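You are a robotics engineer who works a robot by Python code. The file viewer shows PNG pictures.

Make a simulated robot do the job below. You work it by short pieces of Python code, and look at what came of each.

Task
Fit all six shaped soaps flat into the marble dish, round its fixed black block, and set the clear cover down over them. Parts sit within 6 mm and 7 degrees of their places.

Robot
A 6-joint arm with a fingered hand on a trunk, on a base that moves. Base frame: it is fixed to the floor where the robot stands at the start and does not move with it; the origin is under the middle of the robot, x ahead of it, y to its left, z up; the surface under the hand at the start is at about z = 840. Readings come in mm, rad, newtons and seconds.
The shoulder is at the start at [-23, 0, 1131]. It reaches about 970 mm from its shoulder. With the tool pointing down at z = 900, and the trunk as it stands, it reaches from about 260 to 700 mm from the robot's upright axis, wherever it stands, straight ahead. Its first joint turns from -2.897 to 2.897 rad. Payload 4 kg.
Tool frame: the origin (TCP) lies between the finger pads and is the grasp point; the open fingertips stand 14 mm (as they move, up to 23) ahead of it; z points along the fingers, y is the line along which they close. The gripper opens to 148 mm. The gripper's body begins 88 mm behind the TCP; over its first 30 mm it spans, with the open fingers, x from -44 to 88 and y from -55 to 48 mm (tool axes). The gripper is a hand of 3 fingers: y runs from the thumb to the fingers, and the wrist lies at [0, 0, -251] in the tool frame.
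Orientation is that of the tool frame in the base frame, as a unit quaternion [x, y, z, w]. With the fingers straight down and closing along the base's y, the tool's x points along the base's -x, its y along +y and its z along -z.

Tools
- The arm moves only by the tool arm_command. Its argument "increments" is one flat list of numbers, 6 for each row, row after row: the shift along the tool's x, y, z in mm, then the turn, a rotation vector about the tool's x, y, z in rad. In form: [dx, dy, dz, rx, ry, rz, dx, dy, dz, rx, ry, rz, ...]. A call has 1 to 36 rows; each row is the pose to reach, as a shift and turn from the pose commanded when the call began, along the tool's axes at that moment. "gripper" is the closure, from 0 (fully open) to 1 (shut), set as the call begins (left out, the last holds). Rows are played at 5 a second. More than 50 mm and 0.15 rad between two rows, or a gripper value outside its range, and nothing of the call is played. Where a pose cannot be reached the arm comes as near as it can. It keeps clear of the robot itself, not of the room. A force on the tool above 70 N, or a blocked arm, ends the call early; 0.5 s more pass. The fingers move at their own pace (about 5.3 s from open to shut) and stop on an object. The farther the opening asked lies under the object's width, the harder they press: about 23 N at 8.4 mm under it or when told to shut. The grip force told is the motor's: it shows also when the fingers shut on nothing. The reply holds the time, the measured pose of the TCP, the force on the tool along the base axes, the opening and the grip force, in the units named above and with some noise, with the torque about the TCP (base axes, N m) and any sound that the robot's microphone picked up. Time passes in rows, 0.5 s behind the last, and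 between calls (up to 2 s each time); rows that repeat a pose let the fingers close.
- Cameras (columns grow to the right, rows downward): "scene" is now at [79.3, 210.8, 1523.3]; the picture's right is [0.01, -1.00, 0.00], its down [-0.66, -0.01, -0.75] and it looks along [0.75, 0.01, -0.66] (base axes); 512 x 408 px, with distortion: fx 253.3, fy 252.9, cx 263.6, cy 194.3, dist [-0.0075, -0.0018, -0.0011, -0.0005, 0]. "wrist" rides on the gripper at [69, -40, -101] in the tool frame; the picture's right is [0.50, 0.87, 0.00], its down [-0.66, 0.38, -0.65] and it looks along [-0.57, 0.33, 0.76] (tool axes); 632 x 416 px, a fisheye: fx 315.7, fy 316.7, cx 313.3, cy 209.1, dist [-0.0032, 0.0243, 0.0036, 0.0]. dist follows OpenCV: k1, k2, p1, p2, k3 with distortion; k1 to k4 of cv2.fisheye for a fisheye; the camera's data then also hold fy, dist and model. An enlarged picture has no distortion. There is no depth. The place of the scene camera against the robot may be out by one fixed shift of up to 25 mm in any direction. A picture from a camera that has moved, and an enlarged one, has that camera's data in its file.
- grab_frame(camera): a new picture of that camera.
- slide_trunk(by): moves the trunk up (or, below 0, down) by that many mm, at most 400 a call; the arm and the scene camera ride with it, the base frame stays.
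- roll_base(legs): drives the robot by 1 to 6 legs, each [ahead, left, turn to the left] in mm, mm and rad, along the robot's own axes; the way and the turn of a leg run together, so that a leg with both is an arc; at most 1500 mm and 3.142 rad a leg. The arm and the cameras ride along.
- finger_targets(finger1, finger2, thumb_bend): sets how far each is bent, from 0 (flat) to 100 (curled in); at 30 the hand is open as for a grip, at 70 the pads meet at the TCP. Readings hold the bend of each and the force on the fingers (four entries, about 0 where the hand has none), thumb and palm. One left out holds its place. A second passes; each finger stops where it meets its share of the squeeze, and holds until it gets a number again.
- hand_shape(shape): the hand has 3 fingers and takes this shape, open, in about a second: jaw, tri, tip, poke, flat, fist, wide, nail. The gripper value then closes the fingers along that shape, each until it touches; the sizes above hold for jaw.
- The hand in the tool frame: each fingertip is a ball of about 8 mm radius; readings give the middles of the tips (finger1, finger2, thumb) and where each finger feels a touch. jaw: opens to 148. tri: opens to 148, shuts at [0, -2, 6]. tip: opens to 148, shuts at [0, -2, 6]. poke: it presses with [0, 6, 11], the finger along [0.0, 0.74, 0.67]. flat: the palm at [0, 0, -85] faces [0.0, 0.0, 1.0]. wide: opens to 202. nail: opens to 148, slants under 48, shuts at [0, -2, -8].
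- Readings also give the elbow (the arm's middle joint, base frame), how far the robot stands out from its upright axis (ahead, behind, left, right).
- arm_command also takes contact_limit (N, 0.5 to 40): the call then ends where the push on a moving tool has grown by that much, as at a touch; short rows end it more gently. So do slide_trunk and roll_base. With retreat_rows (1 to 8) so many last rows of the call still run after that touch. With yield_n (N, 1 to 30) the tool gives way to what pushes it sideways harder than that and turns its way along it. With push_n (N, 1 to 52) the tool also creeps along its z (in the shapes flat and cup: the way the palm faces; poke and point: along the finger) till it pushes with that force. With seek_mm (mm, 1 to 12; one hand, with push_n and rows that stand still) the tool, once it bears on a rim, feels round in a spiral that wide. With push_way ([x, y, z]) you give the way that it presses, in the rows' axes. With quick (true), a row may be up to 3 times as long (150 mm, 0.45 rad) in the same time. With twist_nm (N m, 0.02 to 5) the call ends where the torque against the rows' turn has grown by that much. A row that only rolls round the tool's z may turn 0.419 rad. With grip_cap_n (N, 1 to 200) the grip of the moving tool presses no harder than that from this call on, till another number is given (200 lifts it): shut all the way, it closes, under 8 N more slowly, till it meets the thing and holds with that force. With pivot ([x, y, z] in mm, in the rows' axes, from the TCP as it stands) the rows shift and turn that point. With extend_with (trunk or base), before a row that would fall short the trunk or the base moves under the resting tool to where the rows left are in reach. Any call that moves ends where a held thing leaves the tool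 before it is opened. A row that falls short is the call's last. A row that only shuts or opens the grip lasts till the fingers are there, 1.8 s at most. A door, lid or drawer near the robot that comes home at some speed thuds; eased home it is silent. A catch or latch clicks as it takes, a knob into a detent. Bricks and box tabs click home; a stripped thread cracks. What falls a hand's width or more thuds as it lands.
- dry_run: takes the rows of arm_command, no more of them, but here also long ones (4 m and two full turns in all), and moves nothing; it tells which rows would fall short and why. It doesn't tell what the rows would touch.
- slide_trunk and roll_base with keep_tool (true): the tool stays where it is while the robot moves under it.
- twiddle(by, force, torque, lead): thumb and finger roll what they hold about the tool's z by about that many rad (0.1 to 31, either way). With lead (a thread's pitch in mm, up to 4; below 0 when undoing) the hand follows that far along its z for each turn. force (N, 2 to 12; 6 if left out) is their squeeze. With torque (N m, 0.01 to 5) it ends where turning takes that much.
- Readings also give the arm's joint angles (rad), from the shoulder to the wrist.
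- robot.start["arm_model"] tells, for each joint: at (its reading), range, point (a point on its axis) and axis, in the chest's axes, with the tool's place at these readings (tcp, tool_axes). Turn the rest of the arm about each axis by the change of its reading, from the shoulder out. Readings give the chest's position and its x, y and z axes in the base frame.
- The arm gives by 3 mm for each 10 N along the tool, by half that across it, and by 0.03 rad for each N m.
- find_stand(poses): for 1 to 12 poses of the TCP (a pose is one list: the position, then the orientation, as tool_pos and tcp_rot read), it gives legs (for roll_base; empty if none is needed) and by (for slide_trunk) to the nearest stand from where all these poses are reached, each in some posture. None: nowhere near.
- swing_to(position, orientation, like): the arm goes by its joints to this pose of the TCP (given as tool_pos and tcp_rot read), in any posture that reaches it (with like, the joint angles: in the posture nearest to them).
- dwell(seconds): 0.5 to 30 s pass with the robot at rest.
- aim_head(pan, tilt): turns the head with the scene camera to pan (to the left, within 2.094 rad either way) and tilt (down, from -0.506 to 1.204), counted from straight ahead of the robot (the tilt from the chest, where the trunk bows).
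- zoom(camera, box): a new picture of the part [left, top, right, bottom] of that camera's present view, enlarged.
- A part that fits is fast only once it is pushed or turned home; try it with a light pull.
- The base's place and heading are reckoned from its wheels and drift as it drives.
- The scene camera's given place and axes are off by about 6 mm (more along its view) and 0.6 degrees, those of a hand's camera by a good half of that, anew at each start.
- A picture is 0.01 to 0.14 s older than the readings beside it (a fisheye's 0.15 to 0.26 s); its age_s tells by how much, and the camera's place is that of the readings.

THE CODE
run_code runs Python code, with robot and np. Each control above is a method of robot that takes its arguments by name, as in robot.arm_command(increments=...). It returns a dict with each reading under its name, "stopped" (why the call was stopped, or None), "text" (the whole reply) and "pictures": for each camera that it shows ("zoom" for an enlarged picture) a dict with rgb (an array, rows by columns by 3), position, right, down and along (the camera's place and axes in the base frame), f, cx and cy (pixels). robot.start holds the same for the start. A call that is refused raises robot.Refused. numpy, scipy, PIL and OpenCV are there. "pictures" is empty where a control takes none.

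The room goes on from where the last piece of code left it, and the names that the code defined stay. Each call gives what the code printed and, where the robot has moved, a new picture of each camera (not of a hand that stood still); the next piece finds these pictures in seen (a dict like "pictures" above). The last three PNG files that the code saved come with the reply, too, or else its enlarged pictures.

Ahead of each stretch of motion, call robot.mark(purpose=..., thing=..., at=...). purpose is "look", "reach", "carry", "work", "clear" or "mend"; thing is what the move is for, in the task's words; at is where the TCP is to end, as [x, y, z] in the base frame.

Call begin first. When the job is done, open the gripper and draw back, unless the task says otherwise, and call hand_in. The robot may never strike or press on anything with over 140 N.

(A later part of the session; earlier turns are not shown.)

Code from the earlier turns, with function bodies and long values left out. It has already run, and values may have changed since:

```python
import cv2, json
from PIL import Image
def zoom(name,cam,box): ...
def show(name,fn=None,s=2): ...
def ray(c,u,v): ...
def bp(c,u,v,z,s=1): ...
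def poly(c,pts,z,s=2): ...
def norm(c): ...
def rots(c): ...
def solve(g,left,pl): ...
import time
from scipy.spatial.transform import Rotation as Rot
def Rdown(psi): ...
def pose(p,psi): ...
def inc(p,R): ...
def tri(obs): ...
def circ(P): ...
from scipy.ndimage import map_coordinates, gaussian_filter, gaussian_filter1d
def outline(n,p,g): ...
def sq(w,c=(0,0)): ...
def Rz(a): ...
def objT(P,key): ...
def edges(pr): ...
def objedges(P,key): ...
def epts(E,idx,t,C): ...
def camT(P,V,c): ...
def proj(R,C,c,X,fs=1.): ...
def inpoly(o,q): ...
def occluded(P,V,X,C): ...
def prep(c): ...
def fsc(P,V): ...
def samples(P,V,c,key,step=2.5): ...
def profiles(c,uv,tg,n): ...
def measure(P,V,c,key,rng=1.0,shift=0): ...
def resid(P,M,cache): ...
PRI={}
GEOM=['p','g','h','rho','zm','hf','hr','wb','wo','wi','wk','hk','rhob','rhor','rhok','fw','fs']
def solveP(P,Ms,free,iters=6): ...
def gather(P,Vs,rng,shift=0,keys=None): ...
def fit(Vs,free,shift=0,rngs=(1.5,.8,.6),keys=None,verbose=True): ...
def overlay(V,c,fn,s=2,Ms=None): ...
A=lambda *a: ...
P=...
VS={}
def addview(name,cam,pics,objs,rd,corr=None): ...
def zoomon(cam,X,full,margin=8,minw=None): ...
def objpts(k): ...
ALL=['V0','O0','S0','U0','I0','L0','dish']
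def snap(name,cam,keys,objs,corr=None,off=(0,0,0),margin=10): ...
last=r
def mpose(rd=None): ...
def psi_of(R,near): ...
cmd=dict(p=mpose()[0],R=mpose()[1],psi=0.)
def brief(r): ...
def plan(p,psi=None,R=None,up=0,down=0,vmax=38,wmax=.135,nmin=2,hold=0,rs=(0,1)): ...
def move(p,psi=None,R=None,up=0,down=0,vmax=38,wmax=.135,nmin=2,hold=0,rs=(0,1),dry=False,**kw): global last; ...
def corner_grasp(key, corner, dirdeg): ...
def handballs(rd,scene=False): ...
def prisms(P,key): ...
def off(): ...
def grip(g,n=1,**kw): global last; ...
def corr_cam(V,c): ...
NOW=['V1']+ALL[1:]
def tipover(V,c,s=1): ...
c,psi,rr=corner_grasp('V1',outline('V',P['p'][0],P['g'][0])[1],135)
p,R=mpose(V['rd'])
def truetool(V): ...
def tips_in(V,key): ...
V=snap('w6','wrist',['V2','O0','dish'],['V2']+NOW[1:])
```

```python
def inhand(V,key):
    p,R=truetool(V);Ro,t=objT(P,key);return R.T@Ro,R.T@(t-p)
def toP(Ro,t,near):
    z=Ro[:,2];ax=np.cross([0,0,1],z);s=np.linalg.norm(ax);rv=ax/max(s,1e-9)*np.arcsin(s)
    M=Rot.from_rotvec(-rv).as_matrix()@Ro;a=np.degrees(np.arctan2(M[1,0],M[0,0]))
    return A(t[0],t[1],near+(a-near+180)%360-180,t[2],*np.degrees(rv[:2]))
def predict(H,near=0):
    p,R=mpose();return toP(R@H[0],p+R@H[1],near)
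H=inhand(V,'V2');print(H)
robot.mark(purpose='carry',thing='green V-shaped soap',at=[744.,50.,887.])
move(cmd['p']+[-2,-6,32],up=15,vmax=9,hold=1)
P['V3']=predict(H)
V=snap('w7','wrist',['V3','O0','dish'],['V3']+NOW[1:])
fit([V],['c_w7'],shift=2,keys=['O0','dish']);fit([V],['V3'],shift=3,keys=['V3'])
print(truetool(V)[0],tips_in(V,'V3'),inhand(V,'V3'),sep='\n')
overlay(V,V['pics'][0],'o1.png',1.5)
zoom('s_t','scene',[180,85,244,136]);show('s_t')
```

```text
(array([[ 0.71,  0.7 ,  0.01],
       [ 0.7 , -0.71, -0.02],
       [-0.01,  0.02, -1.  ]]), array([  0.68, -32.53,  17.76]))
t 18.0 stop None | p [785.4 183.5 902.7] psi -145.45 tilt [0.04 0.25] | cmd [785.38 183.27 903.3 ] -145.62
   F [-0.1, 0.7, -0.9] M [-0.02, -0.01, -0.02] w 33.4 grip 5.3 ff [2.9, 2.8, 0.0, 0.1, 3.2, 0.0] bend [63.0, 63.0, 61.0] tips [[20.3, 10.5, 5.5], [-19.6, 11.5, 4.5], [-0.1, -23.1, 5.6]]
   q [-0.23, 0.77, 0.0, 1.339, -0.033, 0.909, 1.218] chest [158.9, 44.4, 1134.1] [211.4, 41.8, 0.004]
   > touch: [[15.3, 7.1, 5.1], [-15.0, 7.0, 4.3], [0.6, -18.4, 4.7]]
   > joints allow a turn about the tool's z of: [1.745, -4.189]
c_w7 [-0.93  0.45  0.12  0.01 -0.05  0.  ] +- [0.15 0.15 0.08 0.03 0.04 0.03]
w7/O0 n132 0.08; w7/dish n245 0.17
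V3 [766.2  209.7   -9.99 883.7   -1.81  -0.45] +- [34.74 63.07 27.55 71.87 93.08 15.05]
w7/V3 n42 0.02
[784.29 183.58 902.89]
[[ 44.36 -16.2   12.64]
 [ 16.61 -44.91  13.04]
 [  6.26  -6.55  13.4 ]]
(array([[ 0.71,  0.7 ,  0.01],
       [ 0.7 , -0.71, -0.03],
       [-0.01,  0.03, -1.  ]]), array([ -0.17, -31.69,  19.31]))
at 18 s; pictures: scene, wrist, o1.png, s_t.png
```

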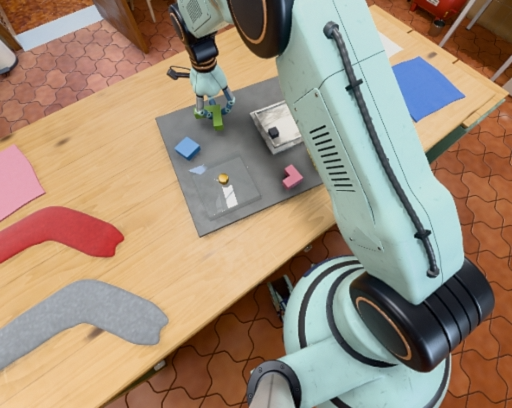

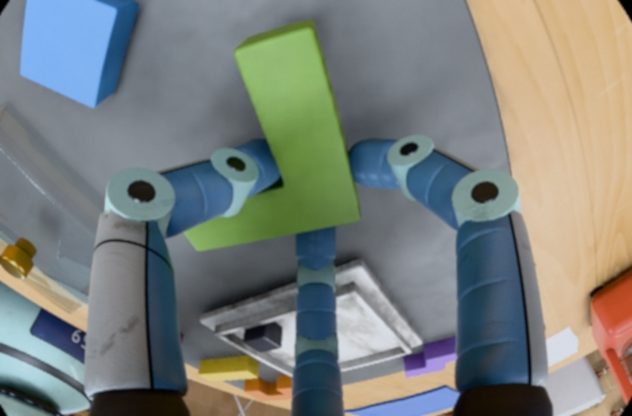

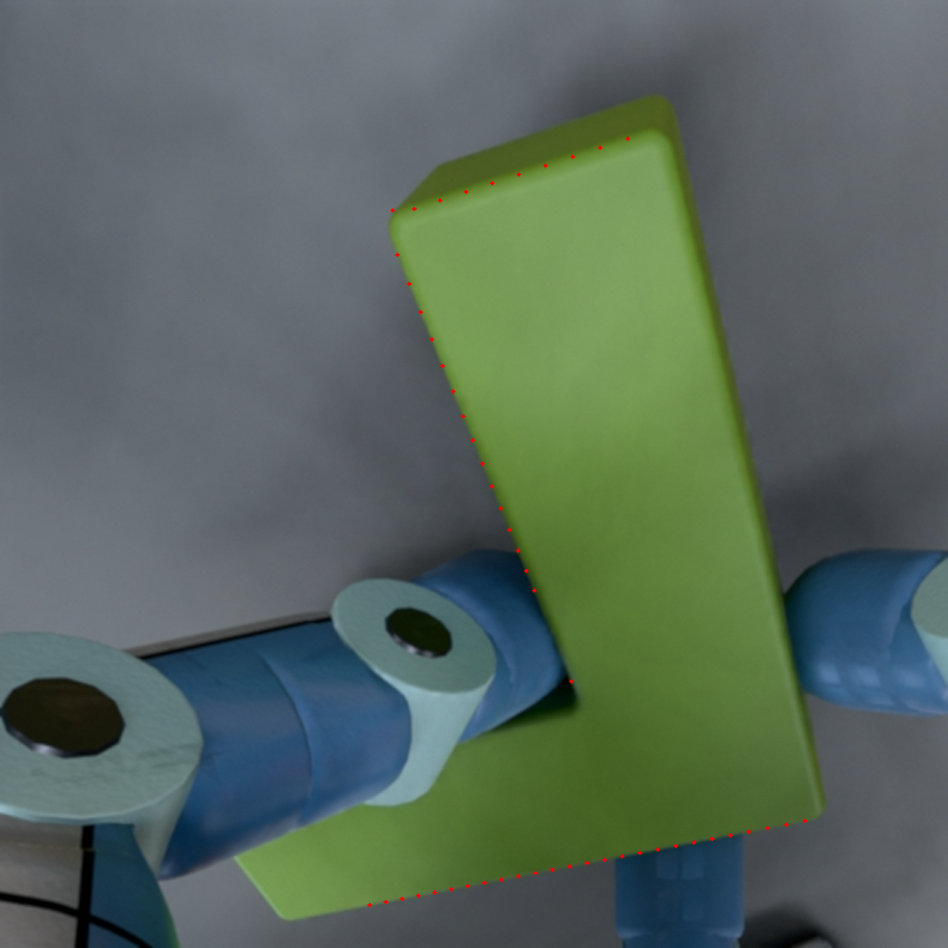

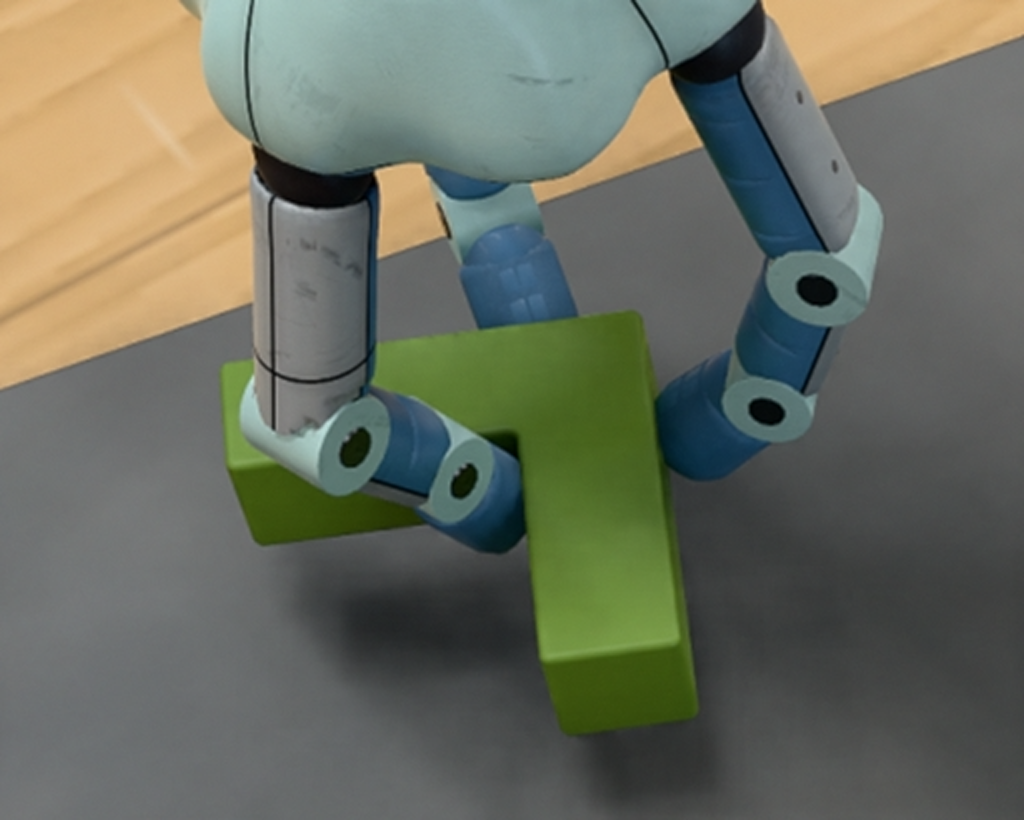

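```python
VSc=snap('s7','scene',['V3','O0','L0','dish'],['V3']+NOW[1:],corr=['c_s2'],off=(15,3,0),margin=6)
VSc['pics']=VSc['pics'][:3]
_edges=edges
def edges(pr):
    E=list(_edges(pr));E.append(np.where(E[6]==0,pr['al'],45.));return E
_prisms=prisms
def prisms(P,key):
    L=_prisms(P,key)
    for pr,a in zip(L,['alb','alr','alr','alk'] if key=='dish' else ['al']):pr['al']=P[a][0]
    return L
for a in ('al','alb','alr','alk'):P[a]=A(30);PRI[a]=(35,[12]);GEOM.append(a)
def epts(E,idx,t,C):
    A_,B,n1,n2,cv,rho,ty,al=[x[idx] for x in E]
    X=A_+(B-A_)*t[:,None];e=(B-A_)/np.linalg.norm(B-A_,axis=1)[:,None]
    v=C-X;v/=np.linalg.norm(v,axis=1)[:,None];d1=(n1*v).sum(1);d2=(n2*v).sum(1)
    m=np.cross(e,v);m/=np.linalg.norm(m,axis=1)[:,None]+1e-9;m*=np.sign((m*(n1+n2)).sum(1))[:,None]
    both=(d1>0)&(d2>0);al=np.radians(al)[:,None];m[both]=(n1*np.cos(al)+n2*np.sin(al))[both]
    X=X+(cv*rho)[:,None]*(m-n1-n2)
    return X,e,np.where(cv,(d1>0)|(d2>0),both),d1,d2
def samples(P,V,c,key,step=2.5):
    R,C=camT(P,V,c);E=objedges(P,key);idx=[];ts=[]
    for i,(a,b) in enumerate(zip(E[0],E[1])):
        L=np.linalg.norm(b-a)
        if L<7:continue
        t=np.linspace(3/L,1-3/L,max(2,int(L/(step if L<100 else 1.6*step))));idx+=[i]*len(t);ts+=list(t)
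    idx=np.array(idx);ts=np.array(ts);X,e,vis,d1,d2=epts(E,idx,ts,C)
    uv,dep=proj(R,C,c,X,fsc(P,V));uv2,_=proj(R,C,c,X+e*.5,fsc(P,V));tg=uv2-uv;tl=np.linalg.norm(tg,axis=1);tg/=tl[:,None]
    H,W=c['rgb'].shape[:2];both=(d1>0)&(d2>0);dm=np.minimum(abs(d1),abs(d2));hh=11 if key=='dish' else 20
    thin=(dm<.012)|((np.where(E[6][idx]==1,d1>0,both)|(E[6][idx]==2))&(dm*hh<np.maximum(1.0,4*dep/c['f'])))
    ok=vis&~thin&(dep>20)&(uv[:,0]>6)&(uv[:,0]<W-7)&(uv[:,1]>6)&(uv[:,1]<H-7)&(tl*dep/c['f']>.08)
    ok[ok]&=~occluded(P,V,X[ok],C)
    ty=np.where(both,3,E[6][idx])
    return idx[ok],ts[ok],uv[ok],tg[ok],dep[ok]/c['f'],ty[ok]
def measure(P,V,c,key,rng=1.0,shift=0):
    idx,ts,uv,tg,mm,ty=samples(P,V,c,key)
    if len(idx)<8:return None
    px=1/np.median(mm)
    if shift:
        n=int(shift*px)+1;s,G,nr=profiles(c,uv,tg,int(n*1.5)+2);G=gaussian_filter1d(np.sqrt(G),max(1,px*.6),axis=1)
        g=np.linspace(-n,n,min(61,2*n+1));D=np.stack(np.meshgrid(g,g),-1).reshape(-1,2)
        j=np.clip(np.round((D@nr.T-s[0])*2).astype(int),0,len(s)-1)
        uv=uv+D[G[np.arange(len(uv))[None],j].sum(1).argmax()]
    n=max(2,int(np.ceil(rng*px)));s,G,nr=profiles(c,uv,tg,n+1)
    j=(G*np.exp(-.5*(s/(n+1))**2)).argmax(1);i=np.arange(len(j))
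    for _ in range(4):
        j=np.clip(j,1,len(s)-2);j=j+np.stack([G[i,j-1],G[i,j],G[i,j+1]]).argmax(0)-1
    ok=(j>1)&(j<len(s)-2);j=np.clip(j,2,len(s)-3)
    a,b,d=G[i,j-2],G[i,j],G[i,j+2];off=s[j]+np.clip(.5*(a-d)/(a-2*b+d-1e-9),-1,1);ok&=b>3.5
    if ok.sum()<6:return None
    w=np.clip(b/15,0,1)*np.where(ty==1,.6,np.where(ty==3,.5,1))
    return dict(V=V,c=c,key=key,idx=idx[ok],t=ts[ok],q=(uv+nr*off[:,None])[ok],nr=nr[ok],mm=mm[ok],w=w[ok])
WP=(0,[.7,.7,.7,.07,.07,.07])
for n,V_ in VS.items():
    if V_['cam']=='wrist' and n!='w0':PRI['c_'+n]=WP
PRI['c_w4']=PRI['c_w2']=(0,[1.2,1.2,1.2,.1,.1,.1])
_addview=addview
def addview(name,cam,pics,objs,rd,corr=None):
    V=_addview(name,cam,pics,objs,rd,corr)
    if cam=='wrist':PRI['c_'+name]=WP
    return V
PRI['rho']=(1,[.3]);PRI['zm']=(852.5,[.5]);PRI['hf']=(10,[1]);PRI['rhor']=(1,[.4]);PRI['rhob']=(2,[.7]);P['rho']=A(.9)
GF=['h','p','g','hf','hr','wb','wo','wi','wk','hk','he','zm','rho','rhor','rhob','rhok','al','alb','alr','alk','fw','fs']
Vs=list(VS.values());t0=time.time()
Ms=fit(Vs,ALL+['V1','V2','V3']+GF+['c_'+V['name'] for V in Vs],rngs=(.9,.7,.6));print(time.time()-t0)
V=VS['w7'];print(tips_in(V,'V3'),inhand(V,'V3'))
overlay(V,V['pics'][0],'o1.png',1.5);overlay(V,V['pics'][2],'o2.png',2);
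```

```text
V0 [815.74 284.12  -5.56] +- [0.65 0.73 0.24]
O0 [709.87 294.09  33.06] +- [0.55 0.5  0.24]
S0 [ 796.93 -129.46   -9.22] +- [1.5  1.16 0.24]
U0 [ 575.86 -131.02   -3.28] +- [1.48 1.12 0.25]
I0 [558.53 -42.29  -2.59] +- [1.16 0.96 0.25]
L0 [524.37  53.71  15.29] +- [0.87 0.87 0.26]
dish [701.14  -3.53   5.77] +- [0.98 0.74 0.23]
V1 [770.19 216.66 -10.56] +- [0.5  0.57 0.25]
V2 [770.21 216.32 -10.43 852.62  -0.11  -0.16] +- [0.58 0.64 0.44 0.67 0.54 0.51]
V3 [767.02 210.69 -10.29 884.94  -0.18  -0.34] +- [0.51 0.58 0.29 0.54 0.31 0.25]
h [22.43] +- [0.11]
p [26.03] +- [0.07]
g [1.15] +- [0.07]
hf [12.3] +- [0.17]
hr [10.32] +- [0.19]
wb [163.61] +- [0.51]
wo [140.74] +- [0.41]
wi [131.48] +- [0.39]
wk [24.3] +- [0.17]
hk [21.76] +- [0.21]
he [-0.61 -0.38  3.94 -0.12  0.14  0.38] +- [0.72 0.63 0.83 0.04 0.15 0.18]
zm [852.55] +- [0.5]
rho [1.73] +- [0.13]
rhor [1.3] +- [0.26]
rhob [2.85] +- [0.36]
rhok [1.26] +- [0.26]
al [18.21] +- [2.28]
alb [7.64] +- [6.32]
alr [11.7] +- [7.]
alk [27.07] +- [5.37]
fw [0.06] +- [0.1]
fs [-0.15] +- [0.25]
c_s1 [ 4.88  8.73  6.06 -0.18 -0.32 -0.1 ] +- [2.59 1.42 2.81 0.05 0.1  0.21]
c_s0 [ 2.2  10.08  0.43 -0.23 -0.17 -0.16] +- [2.62 0.93 2.91 0.05 0.18 0.16]
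c_w0 [-1.35  1.33  1.01 -0.09 -0.    0.05] +- [1.11 0.72 0.96 0.05 0.05 0.04]
c_w1 [-0.03 -0.25  0.25 -0.09 -0.04 -0.07] +- [0.69 0.67 0.65 0.05 0.04 0.03]
c_s2 [ 5.19  9.21  5.81 -0.21 -0.3  -0.12] +- [1.81 0.94 2.59 0.05 0.1  0.21]
c_w2 [ 0.8   0.26 -0.07  0.02  0.09  0.01] +- [0.42 0.36 0.34 0.04 0.04 0.03]
c_w3 [ 0.21 -1.26 -0.06  0.   -0.08  0.04] +- [0.41 0.39 0.33 0.04 0.04 0.04]
c_s3 [-0.05 -0.06  0.06  0.01 -0.02 -0.01] +- [0.28 0.28 0.29 0.02 0.02 0.05]
c_w4 [-0.21  0.7  -1.63  0.09 -0.03  0.03] +- [0.35 0.34 0.33 0.04 0.04 0.04]
c_w5 [ 0.08  0.71 -0.37 -0.02  0.04 -0.01] +- [0.35 0.33 0.35 0.04 0.04 0.04]
c_w6 [0.18 0.13 0.61 0.   0.05 0.01] +- [0.36 0.34 0.35 0.04 0.05 0.04]
c_w7 [-0.63  0.29  0.15  0.05 -0.01  0.03] +- [0.36 0.34 0.33 0.04 0.04 0.04]
c_s7 [-0.06 -0.01  0.04  0.01 -0.03 -0.03] +- [0.27 0.27 0.23 0.02 0.02 0.02]
s1/O0 n92 0.04; s1/S0 n184 0.06; s1/U0 n206 0.05; s1/I0 n138 0.05; s1/L0 n141 0.03; s1/dish n427 0.07; s0/S0 n182 0.06; s0/dish n443 0.08; s0/U0 n205 0.06; s0/I0 n138 0.03; s0/L0 n142 0.04; w0/V0 n204 0.11; w0/O0 n140 0.03; w0/U0 n210 0.09; w0/S0 n57 0.05; w0/I0 n105 0.07; w0/L0 n68 0.02; w1/V0 n204 0.08; w1/O0 n139 0.04; w1/S0 n178 0.05; w1/dish n350 0.15; s2/V0 n133 0.08; s2/O0 n139 0.04; s2/S0 n182 0.04; s2/U0 n205 0.06; s2/I0 n138 0.03; s2/L0 n141 0.03; s2/dish n469 0.09; w2/V0 n142 0.04; w2/O0 n57 0.01; w2/S0 n141 0.05; w2/U0 n167 0.15; w2/I0 n61 0.10; w2/dish n239 0.05; w3/V1 n38 0.07; w3/O0 n136 0.09; w3/S0 n101 0.04; w3/dish n144 0.08; s3/V1 n132 0.03; s3/O0 n139 0.04; w4/V1 n86 0.03; w4/O0 n136 0.04; w4/S0 n23 0.06; w4/dish n302 0.07; w5/V1 n81 0.03; w5/O0 n139 0.03; w5/dish n258 0.07; w6/V2 n73 0.02; w6/O0 n138 0.03; w6/dish n244 0.07; w7/V3 n73 0.04; w7/O0 n133 0.05; w7/dish n283 0.08; s7/V3 n74 0.07; s7/O0 n139 0.04; s7/L0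 n145 0.05
12.453470945358276
[[ 44.14 -16.68  12.01]
 [ 16.54 -45.51  12.97]
 [  5.99  -7.21  12.2 ]] (array([[ 0.71,  0.7 ,  0.  ],
       [ 0.7 , -0.71, -0.01],
       [-0.01,  0.01, -1.  ]]), array([  0.73, -32.32,  17.89]))
at 18 s; pictures: o1.png, o2.png
```

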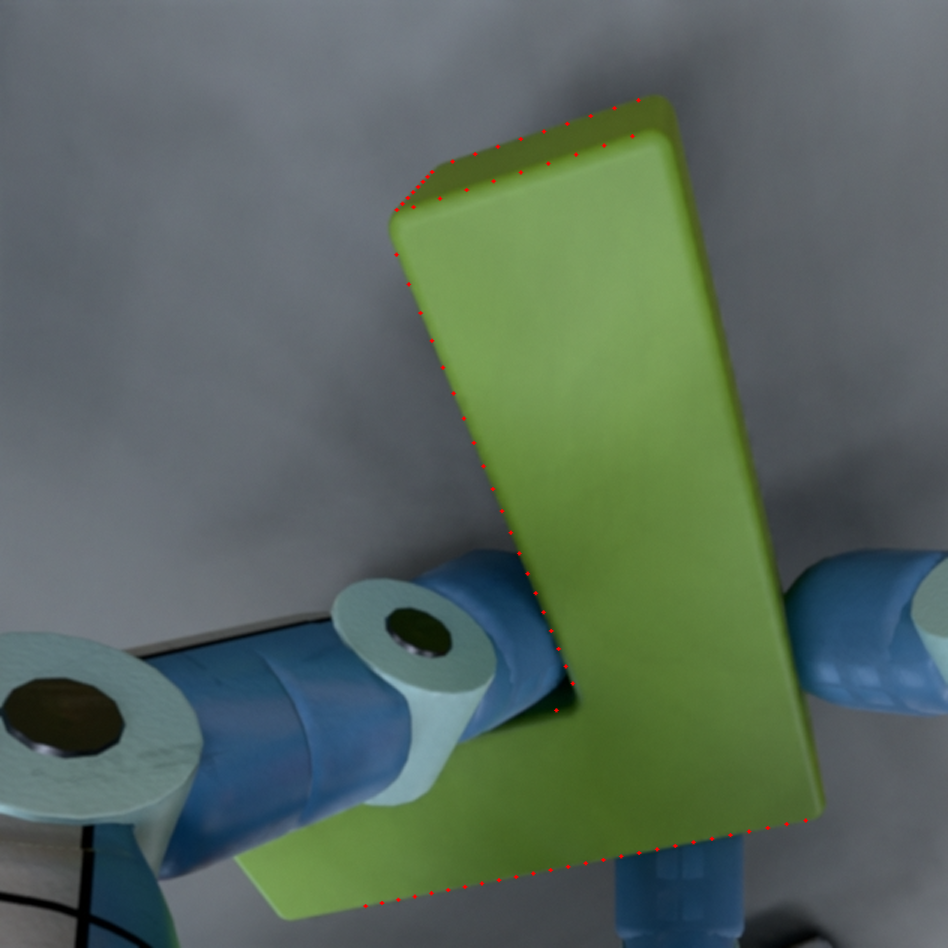

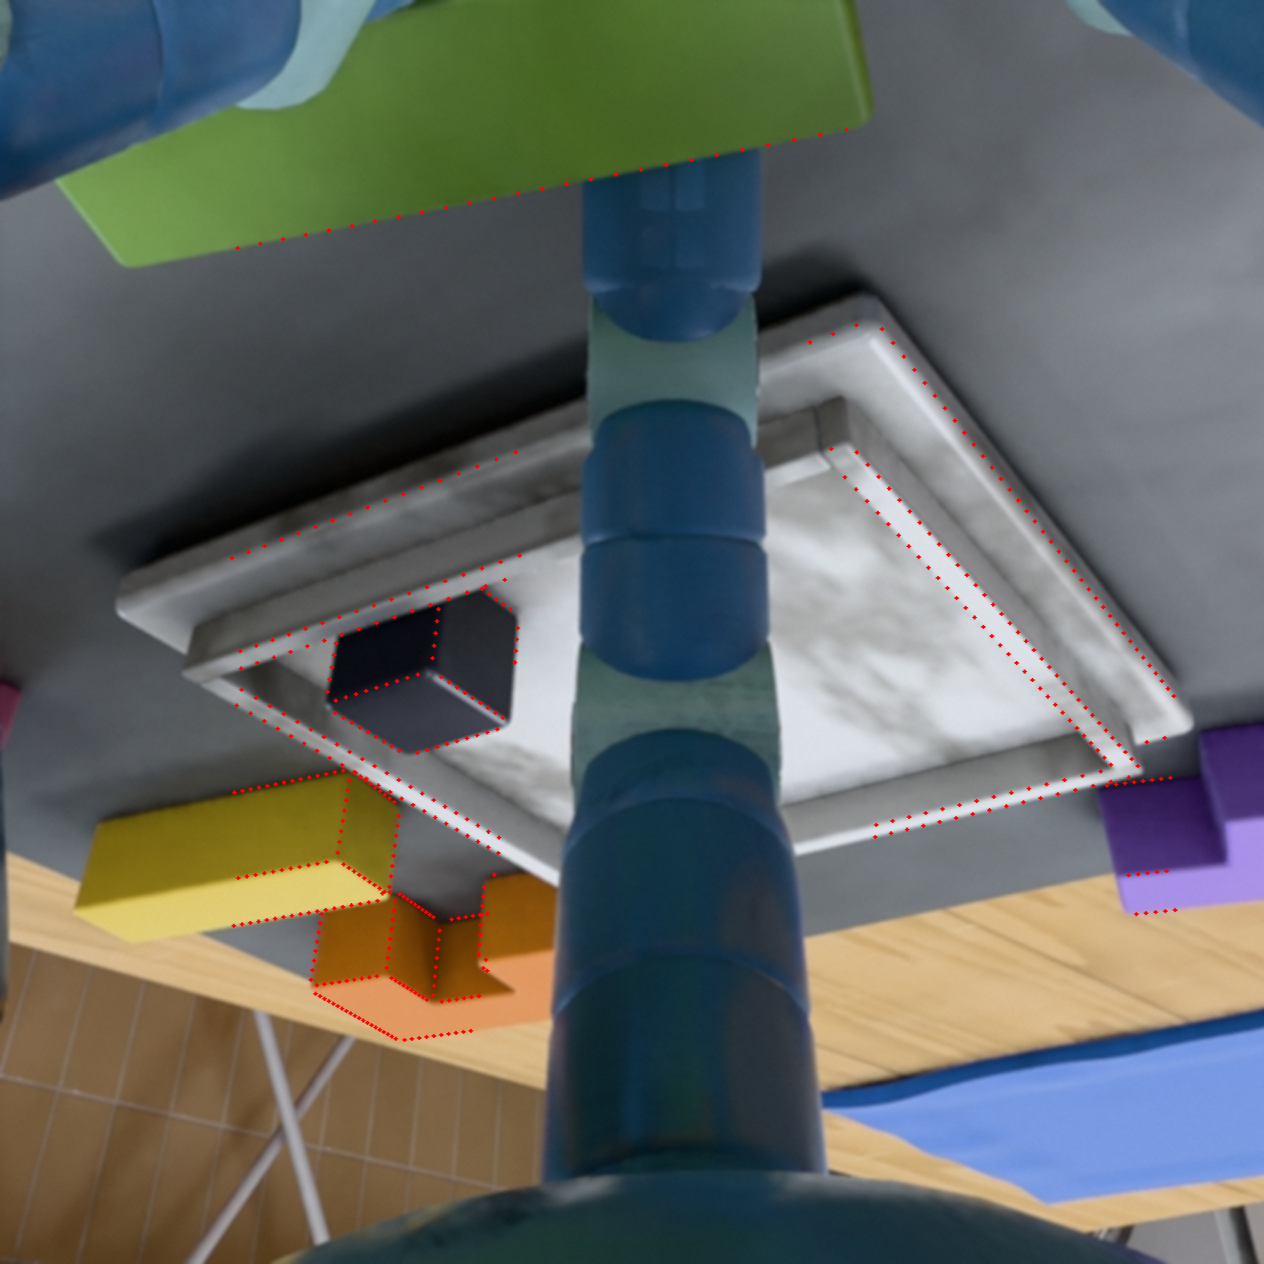

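```python
TG={'V':(1,1,90),'O':(1.5,-1.5,0),'U':(-1,-.5,0),'S':(-1.5,1,90),'I':(-1,-2,0),'L':(.5,.5,180)}
def target(n,dx=0,dy=0,dz=0,da=0):
    Rd,td=objT(P,'dish');a,b,an=TG[n];p=P['p'][0]
    return Rd@Rz(an+da),td+Rd@[a*p+dx,b*p+dy,P['hf'][0]+dz]
def toolfor(H,Ro,t):
    R=Ro@H[0].T;return t-R@H[1],R
def sdist(o,q):
    d=np.full(len(q),1e9)
    for a,b in zip(o,np.roll(o,-1,0)):
        t=np.clip((q-a)@(b-a)/((b-a)@(b-a)),0,1);d=np.minimum(d,np.linalg.norm(q-a-t[:,None]*(b-a),axis=1))
    return np.where(inpoly(o,q),-d,d)
def dist3(X,keys):
    out={}
    for k in keys:
        for i,pr in enumerate(prisms(P,k)):
            if pr.get('ghost'):continue
            x=(X-pr['t'])@pr['R'];d=sdist(pr['o'],x[:,:2])
            if 'hole' in pr:d=np.maximum(d,pr['hole']/2-np.abs(x[:,:2]).max(1))
            dz=x[:,2]-pr['z1'];out[k+(['base','rim','','block'][i] if k=='dish' else '')]=round(float((np.hypot(np.maximum(d,0),np.maximum(dz,0))+np.minimum(np.maximum(d,dz),0)).min()),2)
    return out
def bottom_pts(n):
    o=outline(n,P['p'][0],P['g'][0]);q=np.concatenate([np.linspace(a,b,30) for a,b in zip(o,np.roll(o,-1,0))]);return np.c_[q,np.zeros(len(q))]
def pathcheck(n,H,keys,*a,**k):
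    rows=np.r_[np.zeros((1,6)),np.array(plan(*a,**k)[0]).reshape(-1,6)];X=[];T=[]
    for r0,r1 in zip(rows,rows[1:]):
        for s in (.25,.5,.75,1):
            r=r0+(r1-r0)*s;R=cmd['R']@Rot.from_rotvec(r[3:]).as_matrix();p=cmd['p']+cmd['R']@r[:3]
            if n:X.append((bottom_pts(n)@H[0].T+H[1])@R.T+p)
            T.append(np.array(last['fingertips'])@R.T+p)
    print(len(rows)-1,'rows; piece',dist3(np.concatenate(X),keys) if n else '','tip centres',dist3(np.concatenate(T),keys))
def report(key,keys):
    Ro,t=objT(P,key);Rt,tt=target(key[0]);Rd,td=objT(P,'dish');q=toP(Rd.T@Ro@Rt.T@Rd,Rd.T@(t-tt),0)
    print(key,'off its place: dx %.2f dy %.2f ang %.2f height %.2f tilt %.2f %.2f'%tuple(q))
    X=bottom_pts(key[0])@Ro.T+t;print('   now',dist3(X,keys));X[:,2]=tt[2]+3;print('   if lowered',dist3(X,keys));return q
H=inhand(VS['w7'],'V3')
pt,Rt=toolfor(H,*target('V',dx=3,dy=0,dz=13.5));ps=psi_of(Rt,-40);print(pt,ps)
kw=dict(R=Rt,up=30,down=60,rs=(0,.85),hold=2)
pathcheck('V',H,['dish','O0'],pt,ps,**kw)
```

```text
[748.61  49.92 895.93] -39.42409001635815
22 rows; piece {'dishbase': 13.5, 'dishrim': 3.18, 'dishblock': 4.44, 'O0': 58.99} tip centres {'dishbase': 25.51, 'dishrim': 15.19, 'dishblock': 50.9, 'O0': 88.67}
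at 18 s; pictures: none, as the robot has not moved
```

```python
kw=dict(R=Rt,up=40,down=65,rs=(0,.85),hold=2,wmax=.145)
move(pt,ps,**kw)
cnt=[10]
def look(n,H,fixed,keys=None,scene=True,shift=2,verbose=True):
    cnt[0]+=1;key='%sh%d'%(n,cnt[0]);P[key]=predict(H,P['dish'][2]+TG[n][2]);objs=[key]+fixed
    p,R=mpose();box=lambda c,w:np.array([np.r_[c,0]+[a,b,z] for a in(-w,w) for b in(-w,w) for z in (865,887)])
    ks=keys or [k for k in fixed if k=='dish' or k[1]=='d']
    Rd,td=objT(P,'dish')
    V=snap('w%d'%cnt[0],'wrist',[([key]+ks,objpts(key))]+[(ks,box((td+Rd@[a,b,0])[:2],38)) for a in(-42,42) for b in(-42,42)],objs)
    Vs=[V];fit([V],['c_'+V['name']],shift=shift,keys=ks,verbose=False,rngs=(1,.6))
    pt_,Rt_=truetool(V);P[key]=toP(Rt_@H[0],pt_+Rt_@H[1],P[key][2]);PRI[key]=(P[key].copy(),[.5,.5,.5,.5,.5,.5])
    if scene:
        S=snap('s%d'%cnt[0],'scene',[([key]+ks,objpts('dish'))],objs,corr=['c_s2'],off=(15,3,0),margin=6)
    fit(Vs,[key]+['c_'+v['name'] for v in Vs],keys=[key]+ks,rngs=(1,.6,.5),verbose=verbose)
    print('true tool - read',truetool(V)[0]-p)
    report(key,ks);return V,key
V,key=look('V',H,NOW[1:])
overlay(V,V['pics'][0],'o1.png',2);S=VS['s%d'%cnt[0]];overlay(S,S['pics'][0],'o2.png',2);
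```

```text
t 22.1 stop None | p [749.8  49.7 896. ] psi -39.62 tilt [-0.26 -0.39] | cmd [748.61  49.92 895.93] -39.42
   F [0.0, -0.1, -1.1] M [0.01, -0.03, 0.0] w 33.4 grip 5.1 ff [2.9, 2.9, 0.0, 0.0, 3.1, 0.1] bend [63.0, 63.0, 61.0] tips [[20.3, 10.5, 5.5], [-19.6, 11.5, 4.5], [-0.1, -23.1, 5.6]]
   q [-0.01, 0.663, 0.0, 1.58, -0.01, 0.778, -0.86] chest [159.0, 44.4, 1134.1] [211.4, 41.8, 0.004]
   > mean force: [-0.11, 0.29, -0.61]
   > touch: [[14.5, 7.6, 5.7], [-15.0, 6.4, 4.9], [-0.4, -17.5, 4.8]]
   > joints allow a turn about the tool's z of: [3.84, -2.094]
Vh11 [727.7   23.86  95.49 877.26  -0.05   0.  ] +- [0.18 0.21 0.26 0.27 0.33 0.32]
c_w11 [-1.12 -0.41  0.46 -0.05 -0.02 -0.08] +- [0.12 0.15 0.1  0.05 0.04 0.05]
w11/Vh11 n69 0.03; w11/dish n39 0.22; w11/dish n162 0.12; w11/dish n81 0.20; w11/dish n32 0.17; w11/dish n27 0.21
true tool - read [-0.12 -1.16 -0.55]
Vh11 off its place: dx 3.15 dy -1.46 ang -0.28 height 12.42 tilt -0.05 0.01
   now {'dishbase': 12.38, 'dishrim': 2.06, 'dishblock': 4.67}
   if lowered {'dishbase': 3.0, 'dishrim': -2.1, 'dishblock': 4.67}
at 22 s; pictures: scene, wrist, o1.png, o2.png
```

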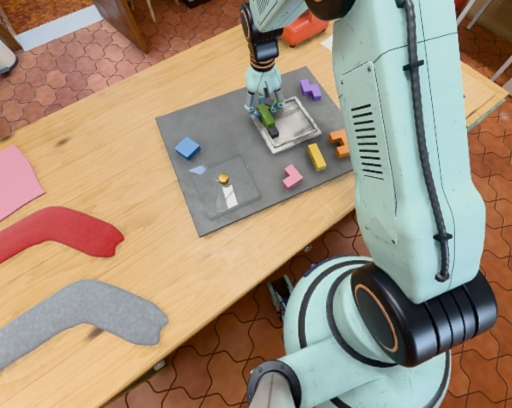

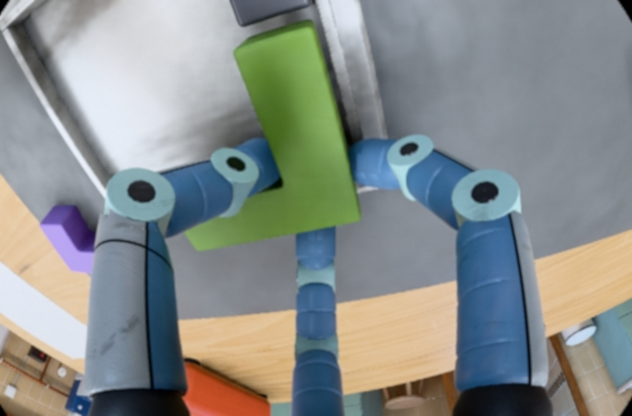

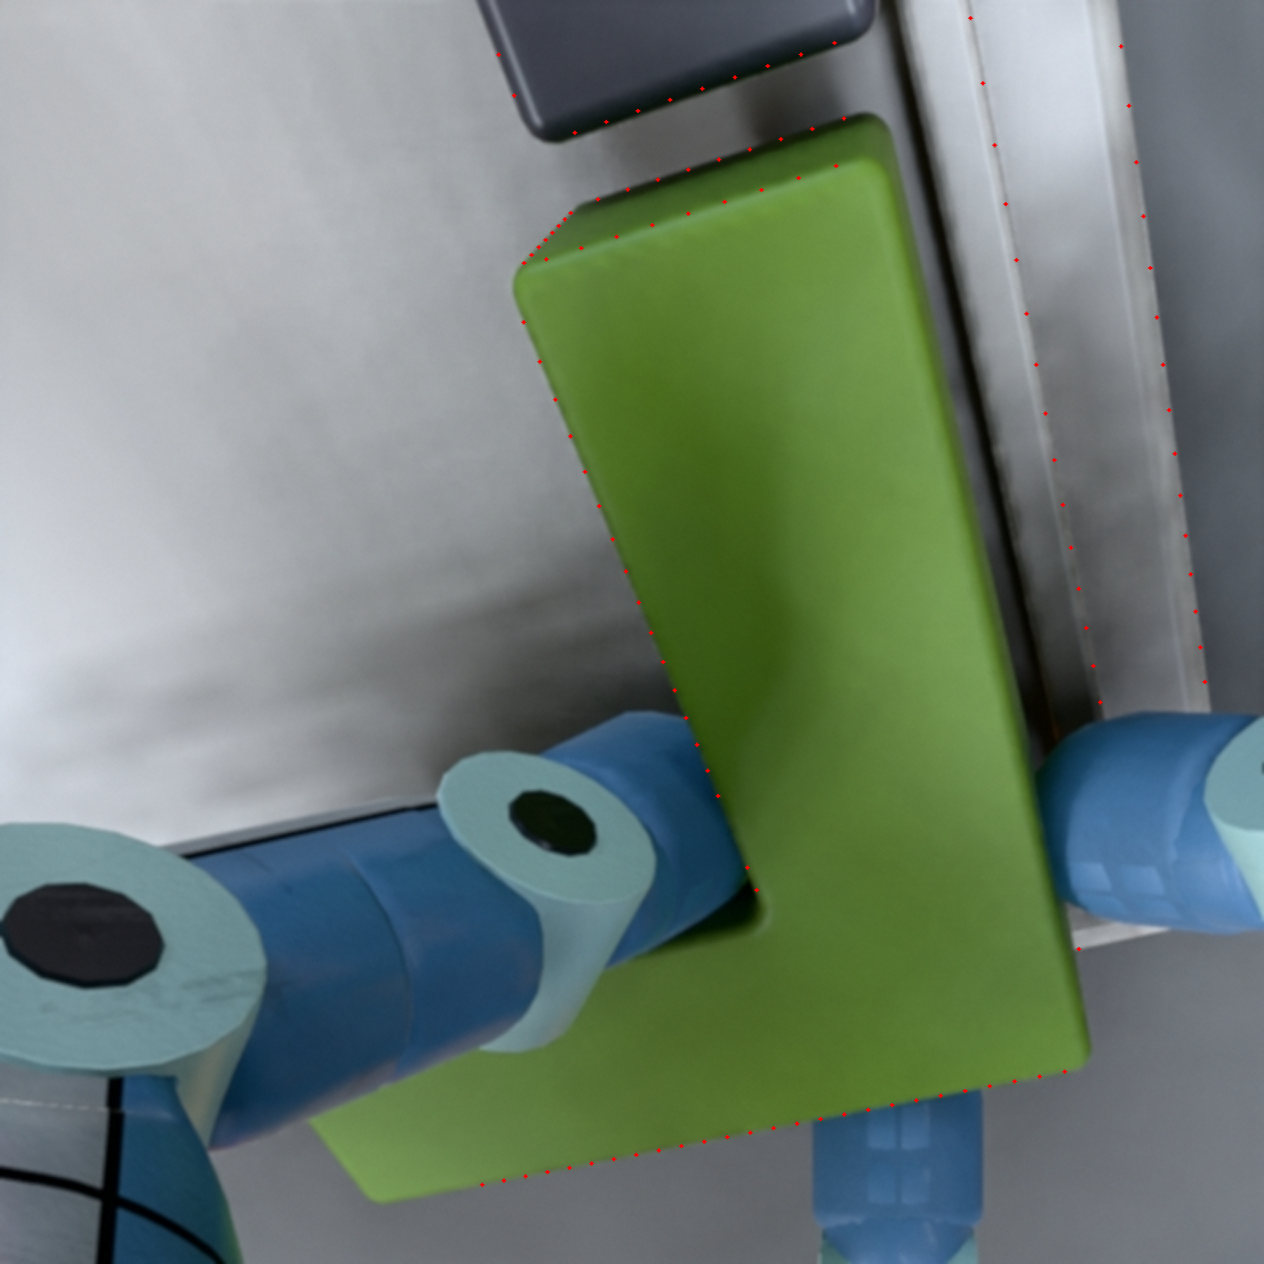

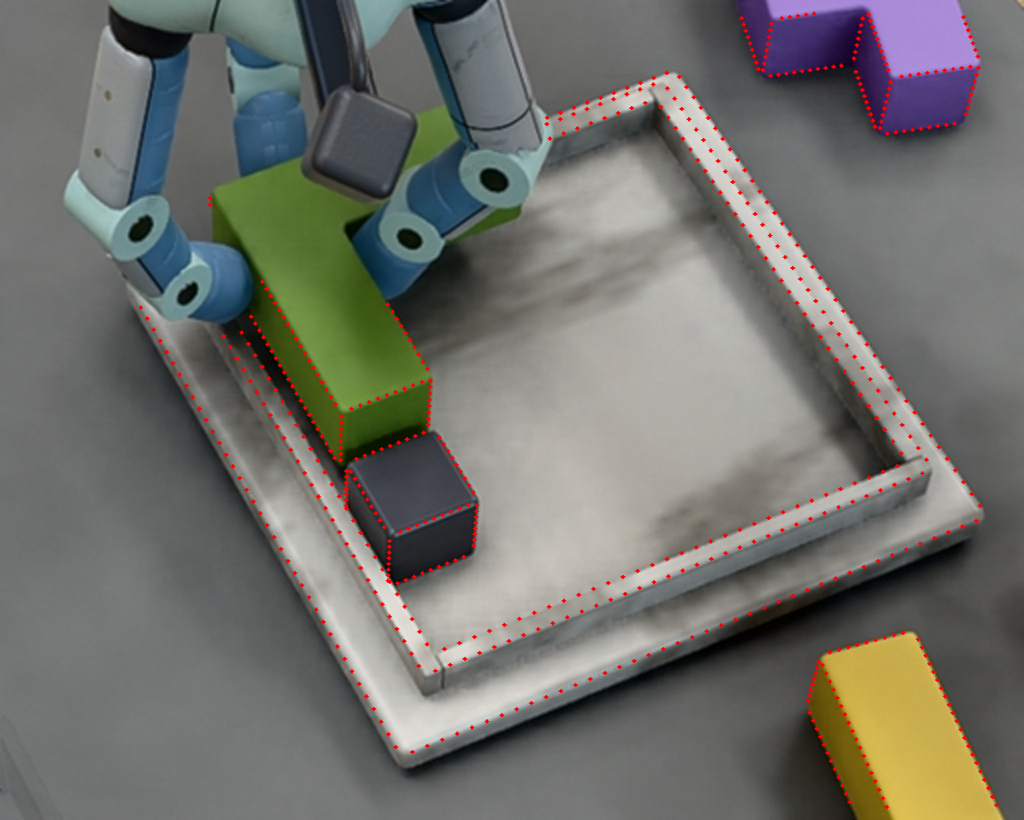

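```python
Vs=list(VS.values())
Ms=fit(Vs,ALL+['V1','V2','V3',key]+GF+['c_'+V['name'] for V in Vs],rngs=(.8,.6,.6),verbose=False)
for k in ['dish']+GF:print(k,P[k],end='; ')
print()
print('; '.join('%s/%s n%d %.2f'%(M['V']['name'],M['key'],len(M['t']),np.median(np.abs(resid(P,M,{})))) for M in Ms if M['V']['name'][1:]=='11'))
q=report(key,['dish']);print(truetool(V)[0]-mpose()[0]);print(tips_in(V,key))
def sheet(V,fn,idx=(1,2,3,4),s=1):
    ims=[cv2.resize(overlay(V,V['pics'][i],None,1.2),(758,758)) for i in idx if i<len(V['pics'])]
    while len(ims)<4:ims.append(ims[0]*0)
    Image.fromarray(np.vstack([np.hstack(ims[:2]),np.hstack(ims[2:])])).save(fn)
sheet(V,'o1.png')
```

```text
dish [701.63  -3.23   5.9 ]; h [22.41]; p [26.]; g [1.15]; hf [12.22]; hr [10.39]; wb [163.84]; wo [140.47]; wi [131.37]; wk [24.6]; hk [21.9]; he [-1.1  -0.45  3.9  -0.13  0.23  0.27]; zm [852.81]; rho [1.73]; rhor [1.27]; rhob [3.11]; rhok [1.69]; al [18.22]; alb [16.7]; alr [10.14]; alk [32.77]; fw [0.09]; fs [-0.15]; 
w11/Vh11 n71 0.02; w11/dish n40 0.10; w11/dish n162 0.09; w11/dish n83 0.10; w11/dish n31 0.14; w11/dish n25 0.09; s11/Vh11 n71 0.09; s11/dish n378 0.07
Vh11 off its place: dx 3.13 dy -1.51 ang -0.38 height 12.48 tilt -0.04 -0.13
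   now {'dishbase': 12.37, 'dishrim': 2.15, 'dishblock': 4.51}
   if lowered {'dishbase': 3.0, 'dishrim': -2.13, 'dishblock': 4.51}
[ 0.36 -0.5  -0.36]
[[ 44.57 -17.5   12.51]
 [ 17.02 -46.37  13.47]
 [  6.41  -8.09  12.72]]
at 22 s; pictures: o1.png
```

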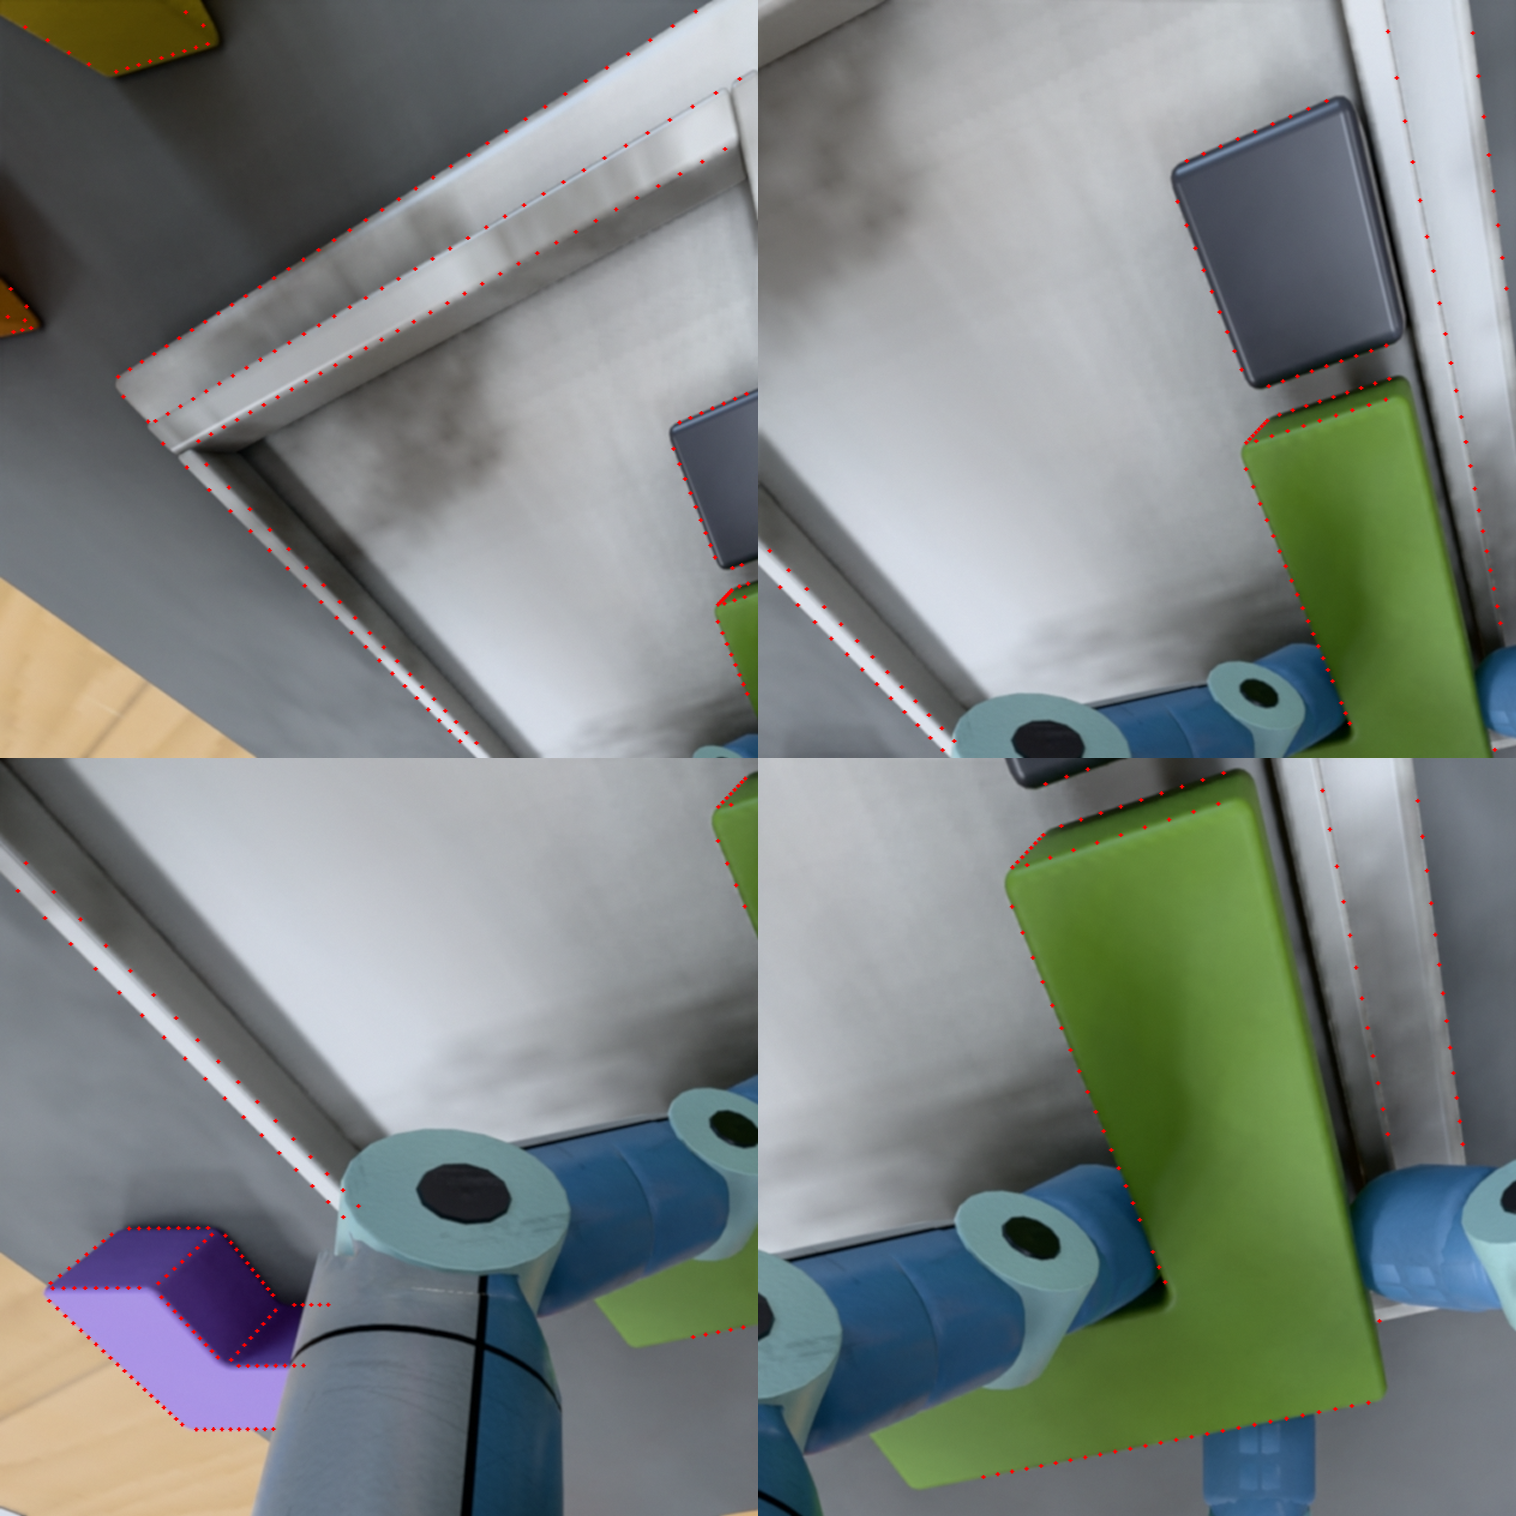

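```python
def aim(key,dx=0,dy=0,dz=0,da=0,tilt=False):
    Ro,t=objT(P,key);Rt,tt=target(key[0],dx,dy,dz,da);D=Rt@Ro.T
    if not tilt:D=Rz(toP(D,np.zeros(3),0)[2])
    p=mpose()[0];return cmd['p']+(tt+D@(p-t)-p),D@cmd['R']
H=inhand(V,key)
p_,R_=aim(key,dx=0,dy=0,dz=11.8)
move(p_,R=R_,hold=1)
V,key=look('V',H,NOW[1:],verbose=False)
overlay(V,V['pics'][0],'o1.png',1.5);
```

```text
t 22.9 stop None | p [744.   51.6 896.2] psi -39.15 tilt [-0.22 -0.29] | cmd [745.17  51.24 895.26] -39.05
   F [-0.1, 0.3, -0.2] M [-0.03, 0.0, 0.0] w 33.4 grip 5.1 ff [2.9, 2.9, 0.0, 0.0, 3.1, 0.0] bend [63.0, 63.0, 61.0] tips [[20.3, 10.5, 5.5], [-19.6, 11.5, 4.5], [-0.1, -23.1, 5.6]]
   q [-0.014, 0.654, 0.0, 1.597, -0.01, 0.768, -0.866] chest [158.9, 44.4, 1134.1] [211.4, 41.8, 0.004]
   > touch: [[15.3, 6.2, 4.9], [-15.3, 7.3, 5.5], [-0.9, -18.5, 5.1]]
   > joints allow a turn about the tool's z of: [3.84, -2.094]
true tool - read [ 0.49 -0.5   0.68]
Vh12 off its place: dx -2.11 dy 0.75 ang 0.13 height 13.87 tilt -0.01 -0.19
   now {'dishbase': 13.73, 'dishrim': 3.39, 'dishblock': -0.91}
   if lowered {'dishbase': 3.0, 'dishrim': 0.42, 'dishblock': -0.91}
at 23 s; pictures: scene, wrist, o1.png
```

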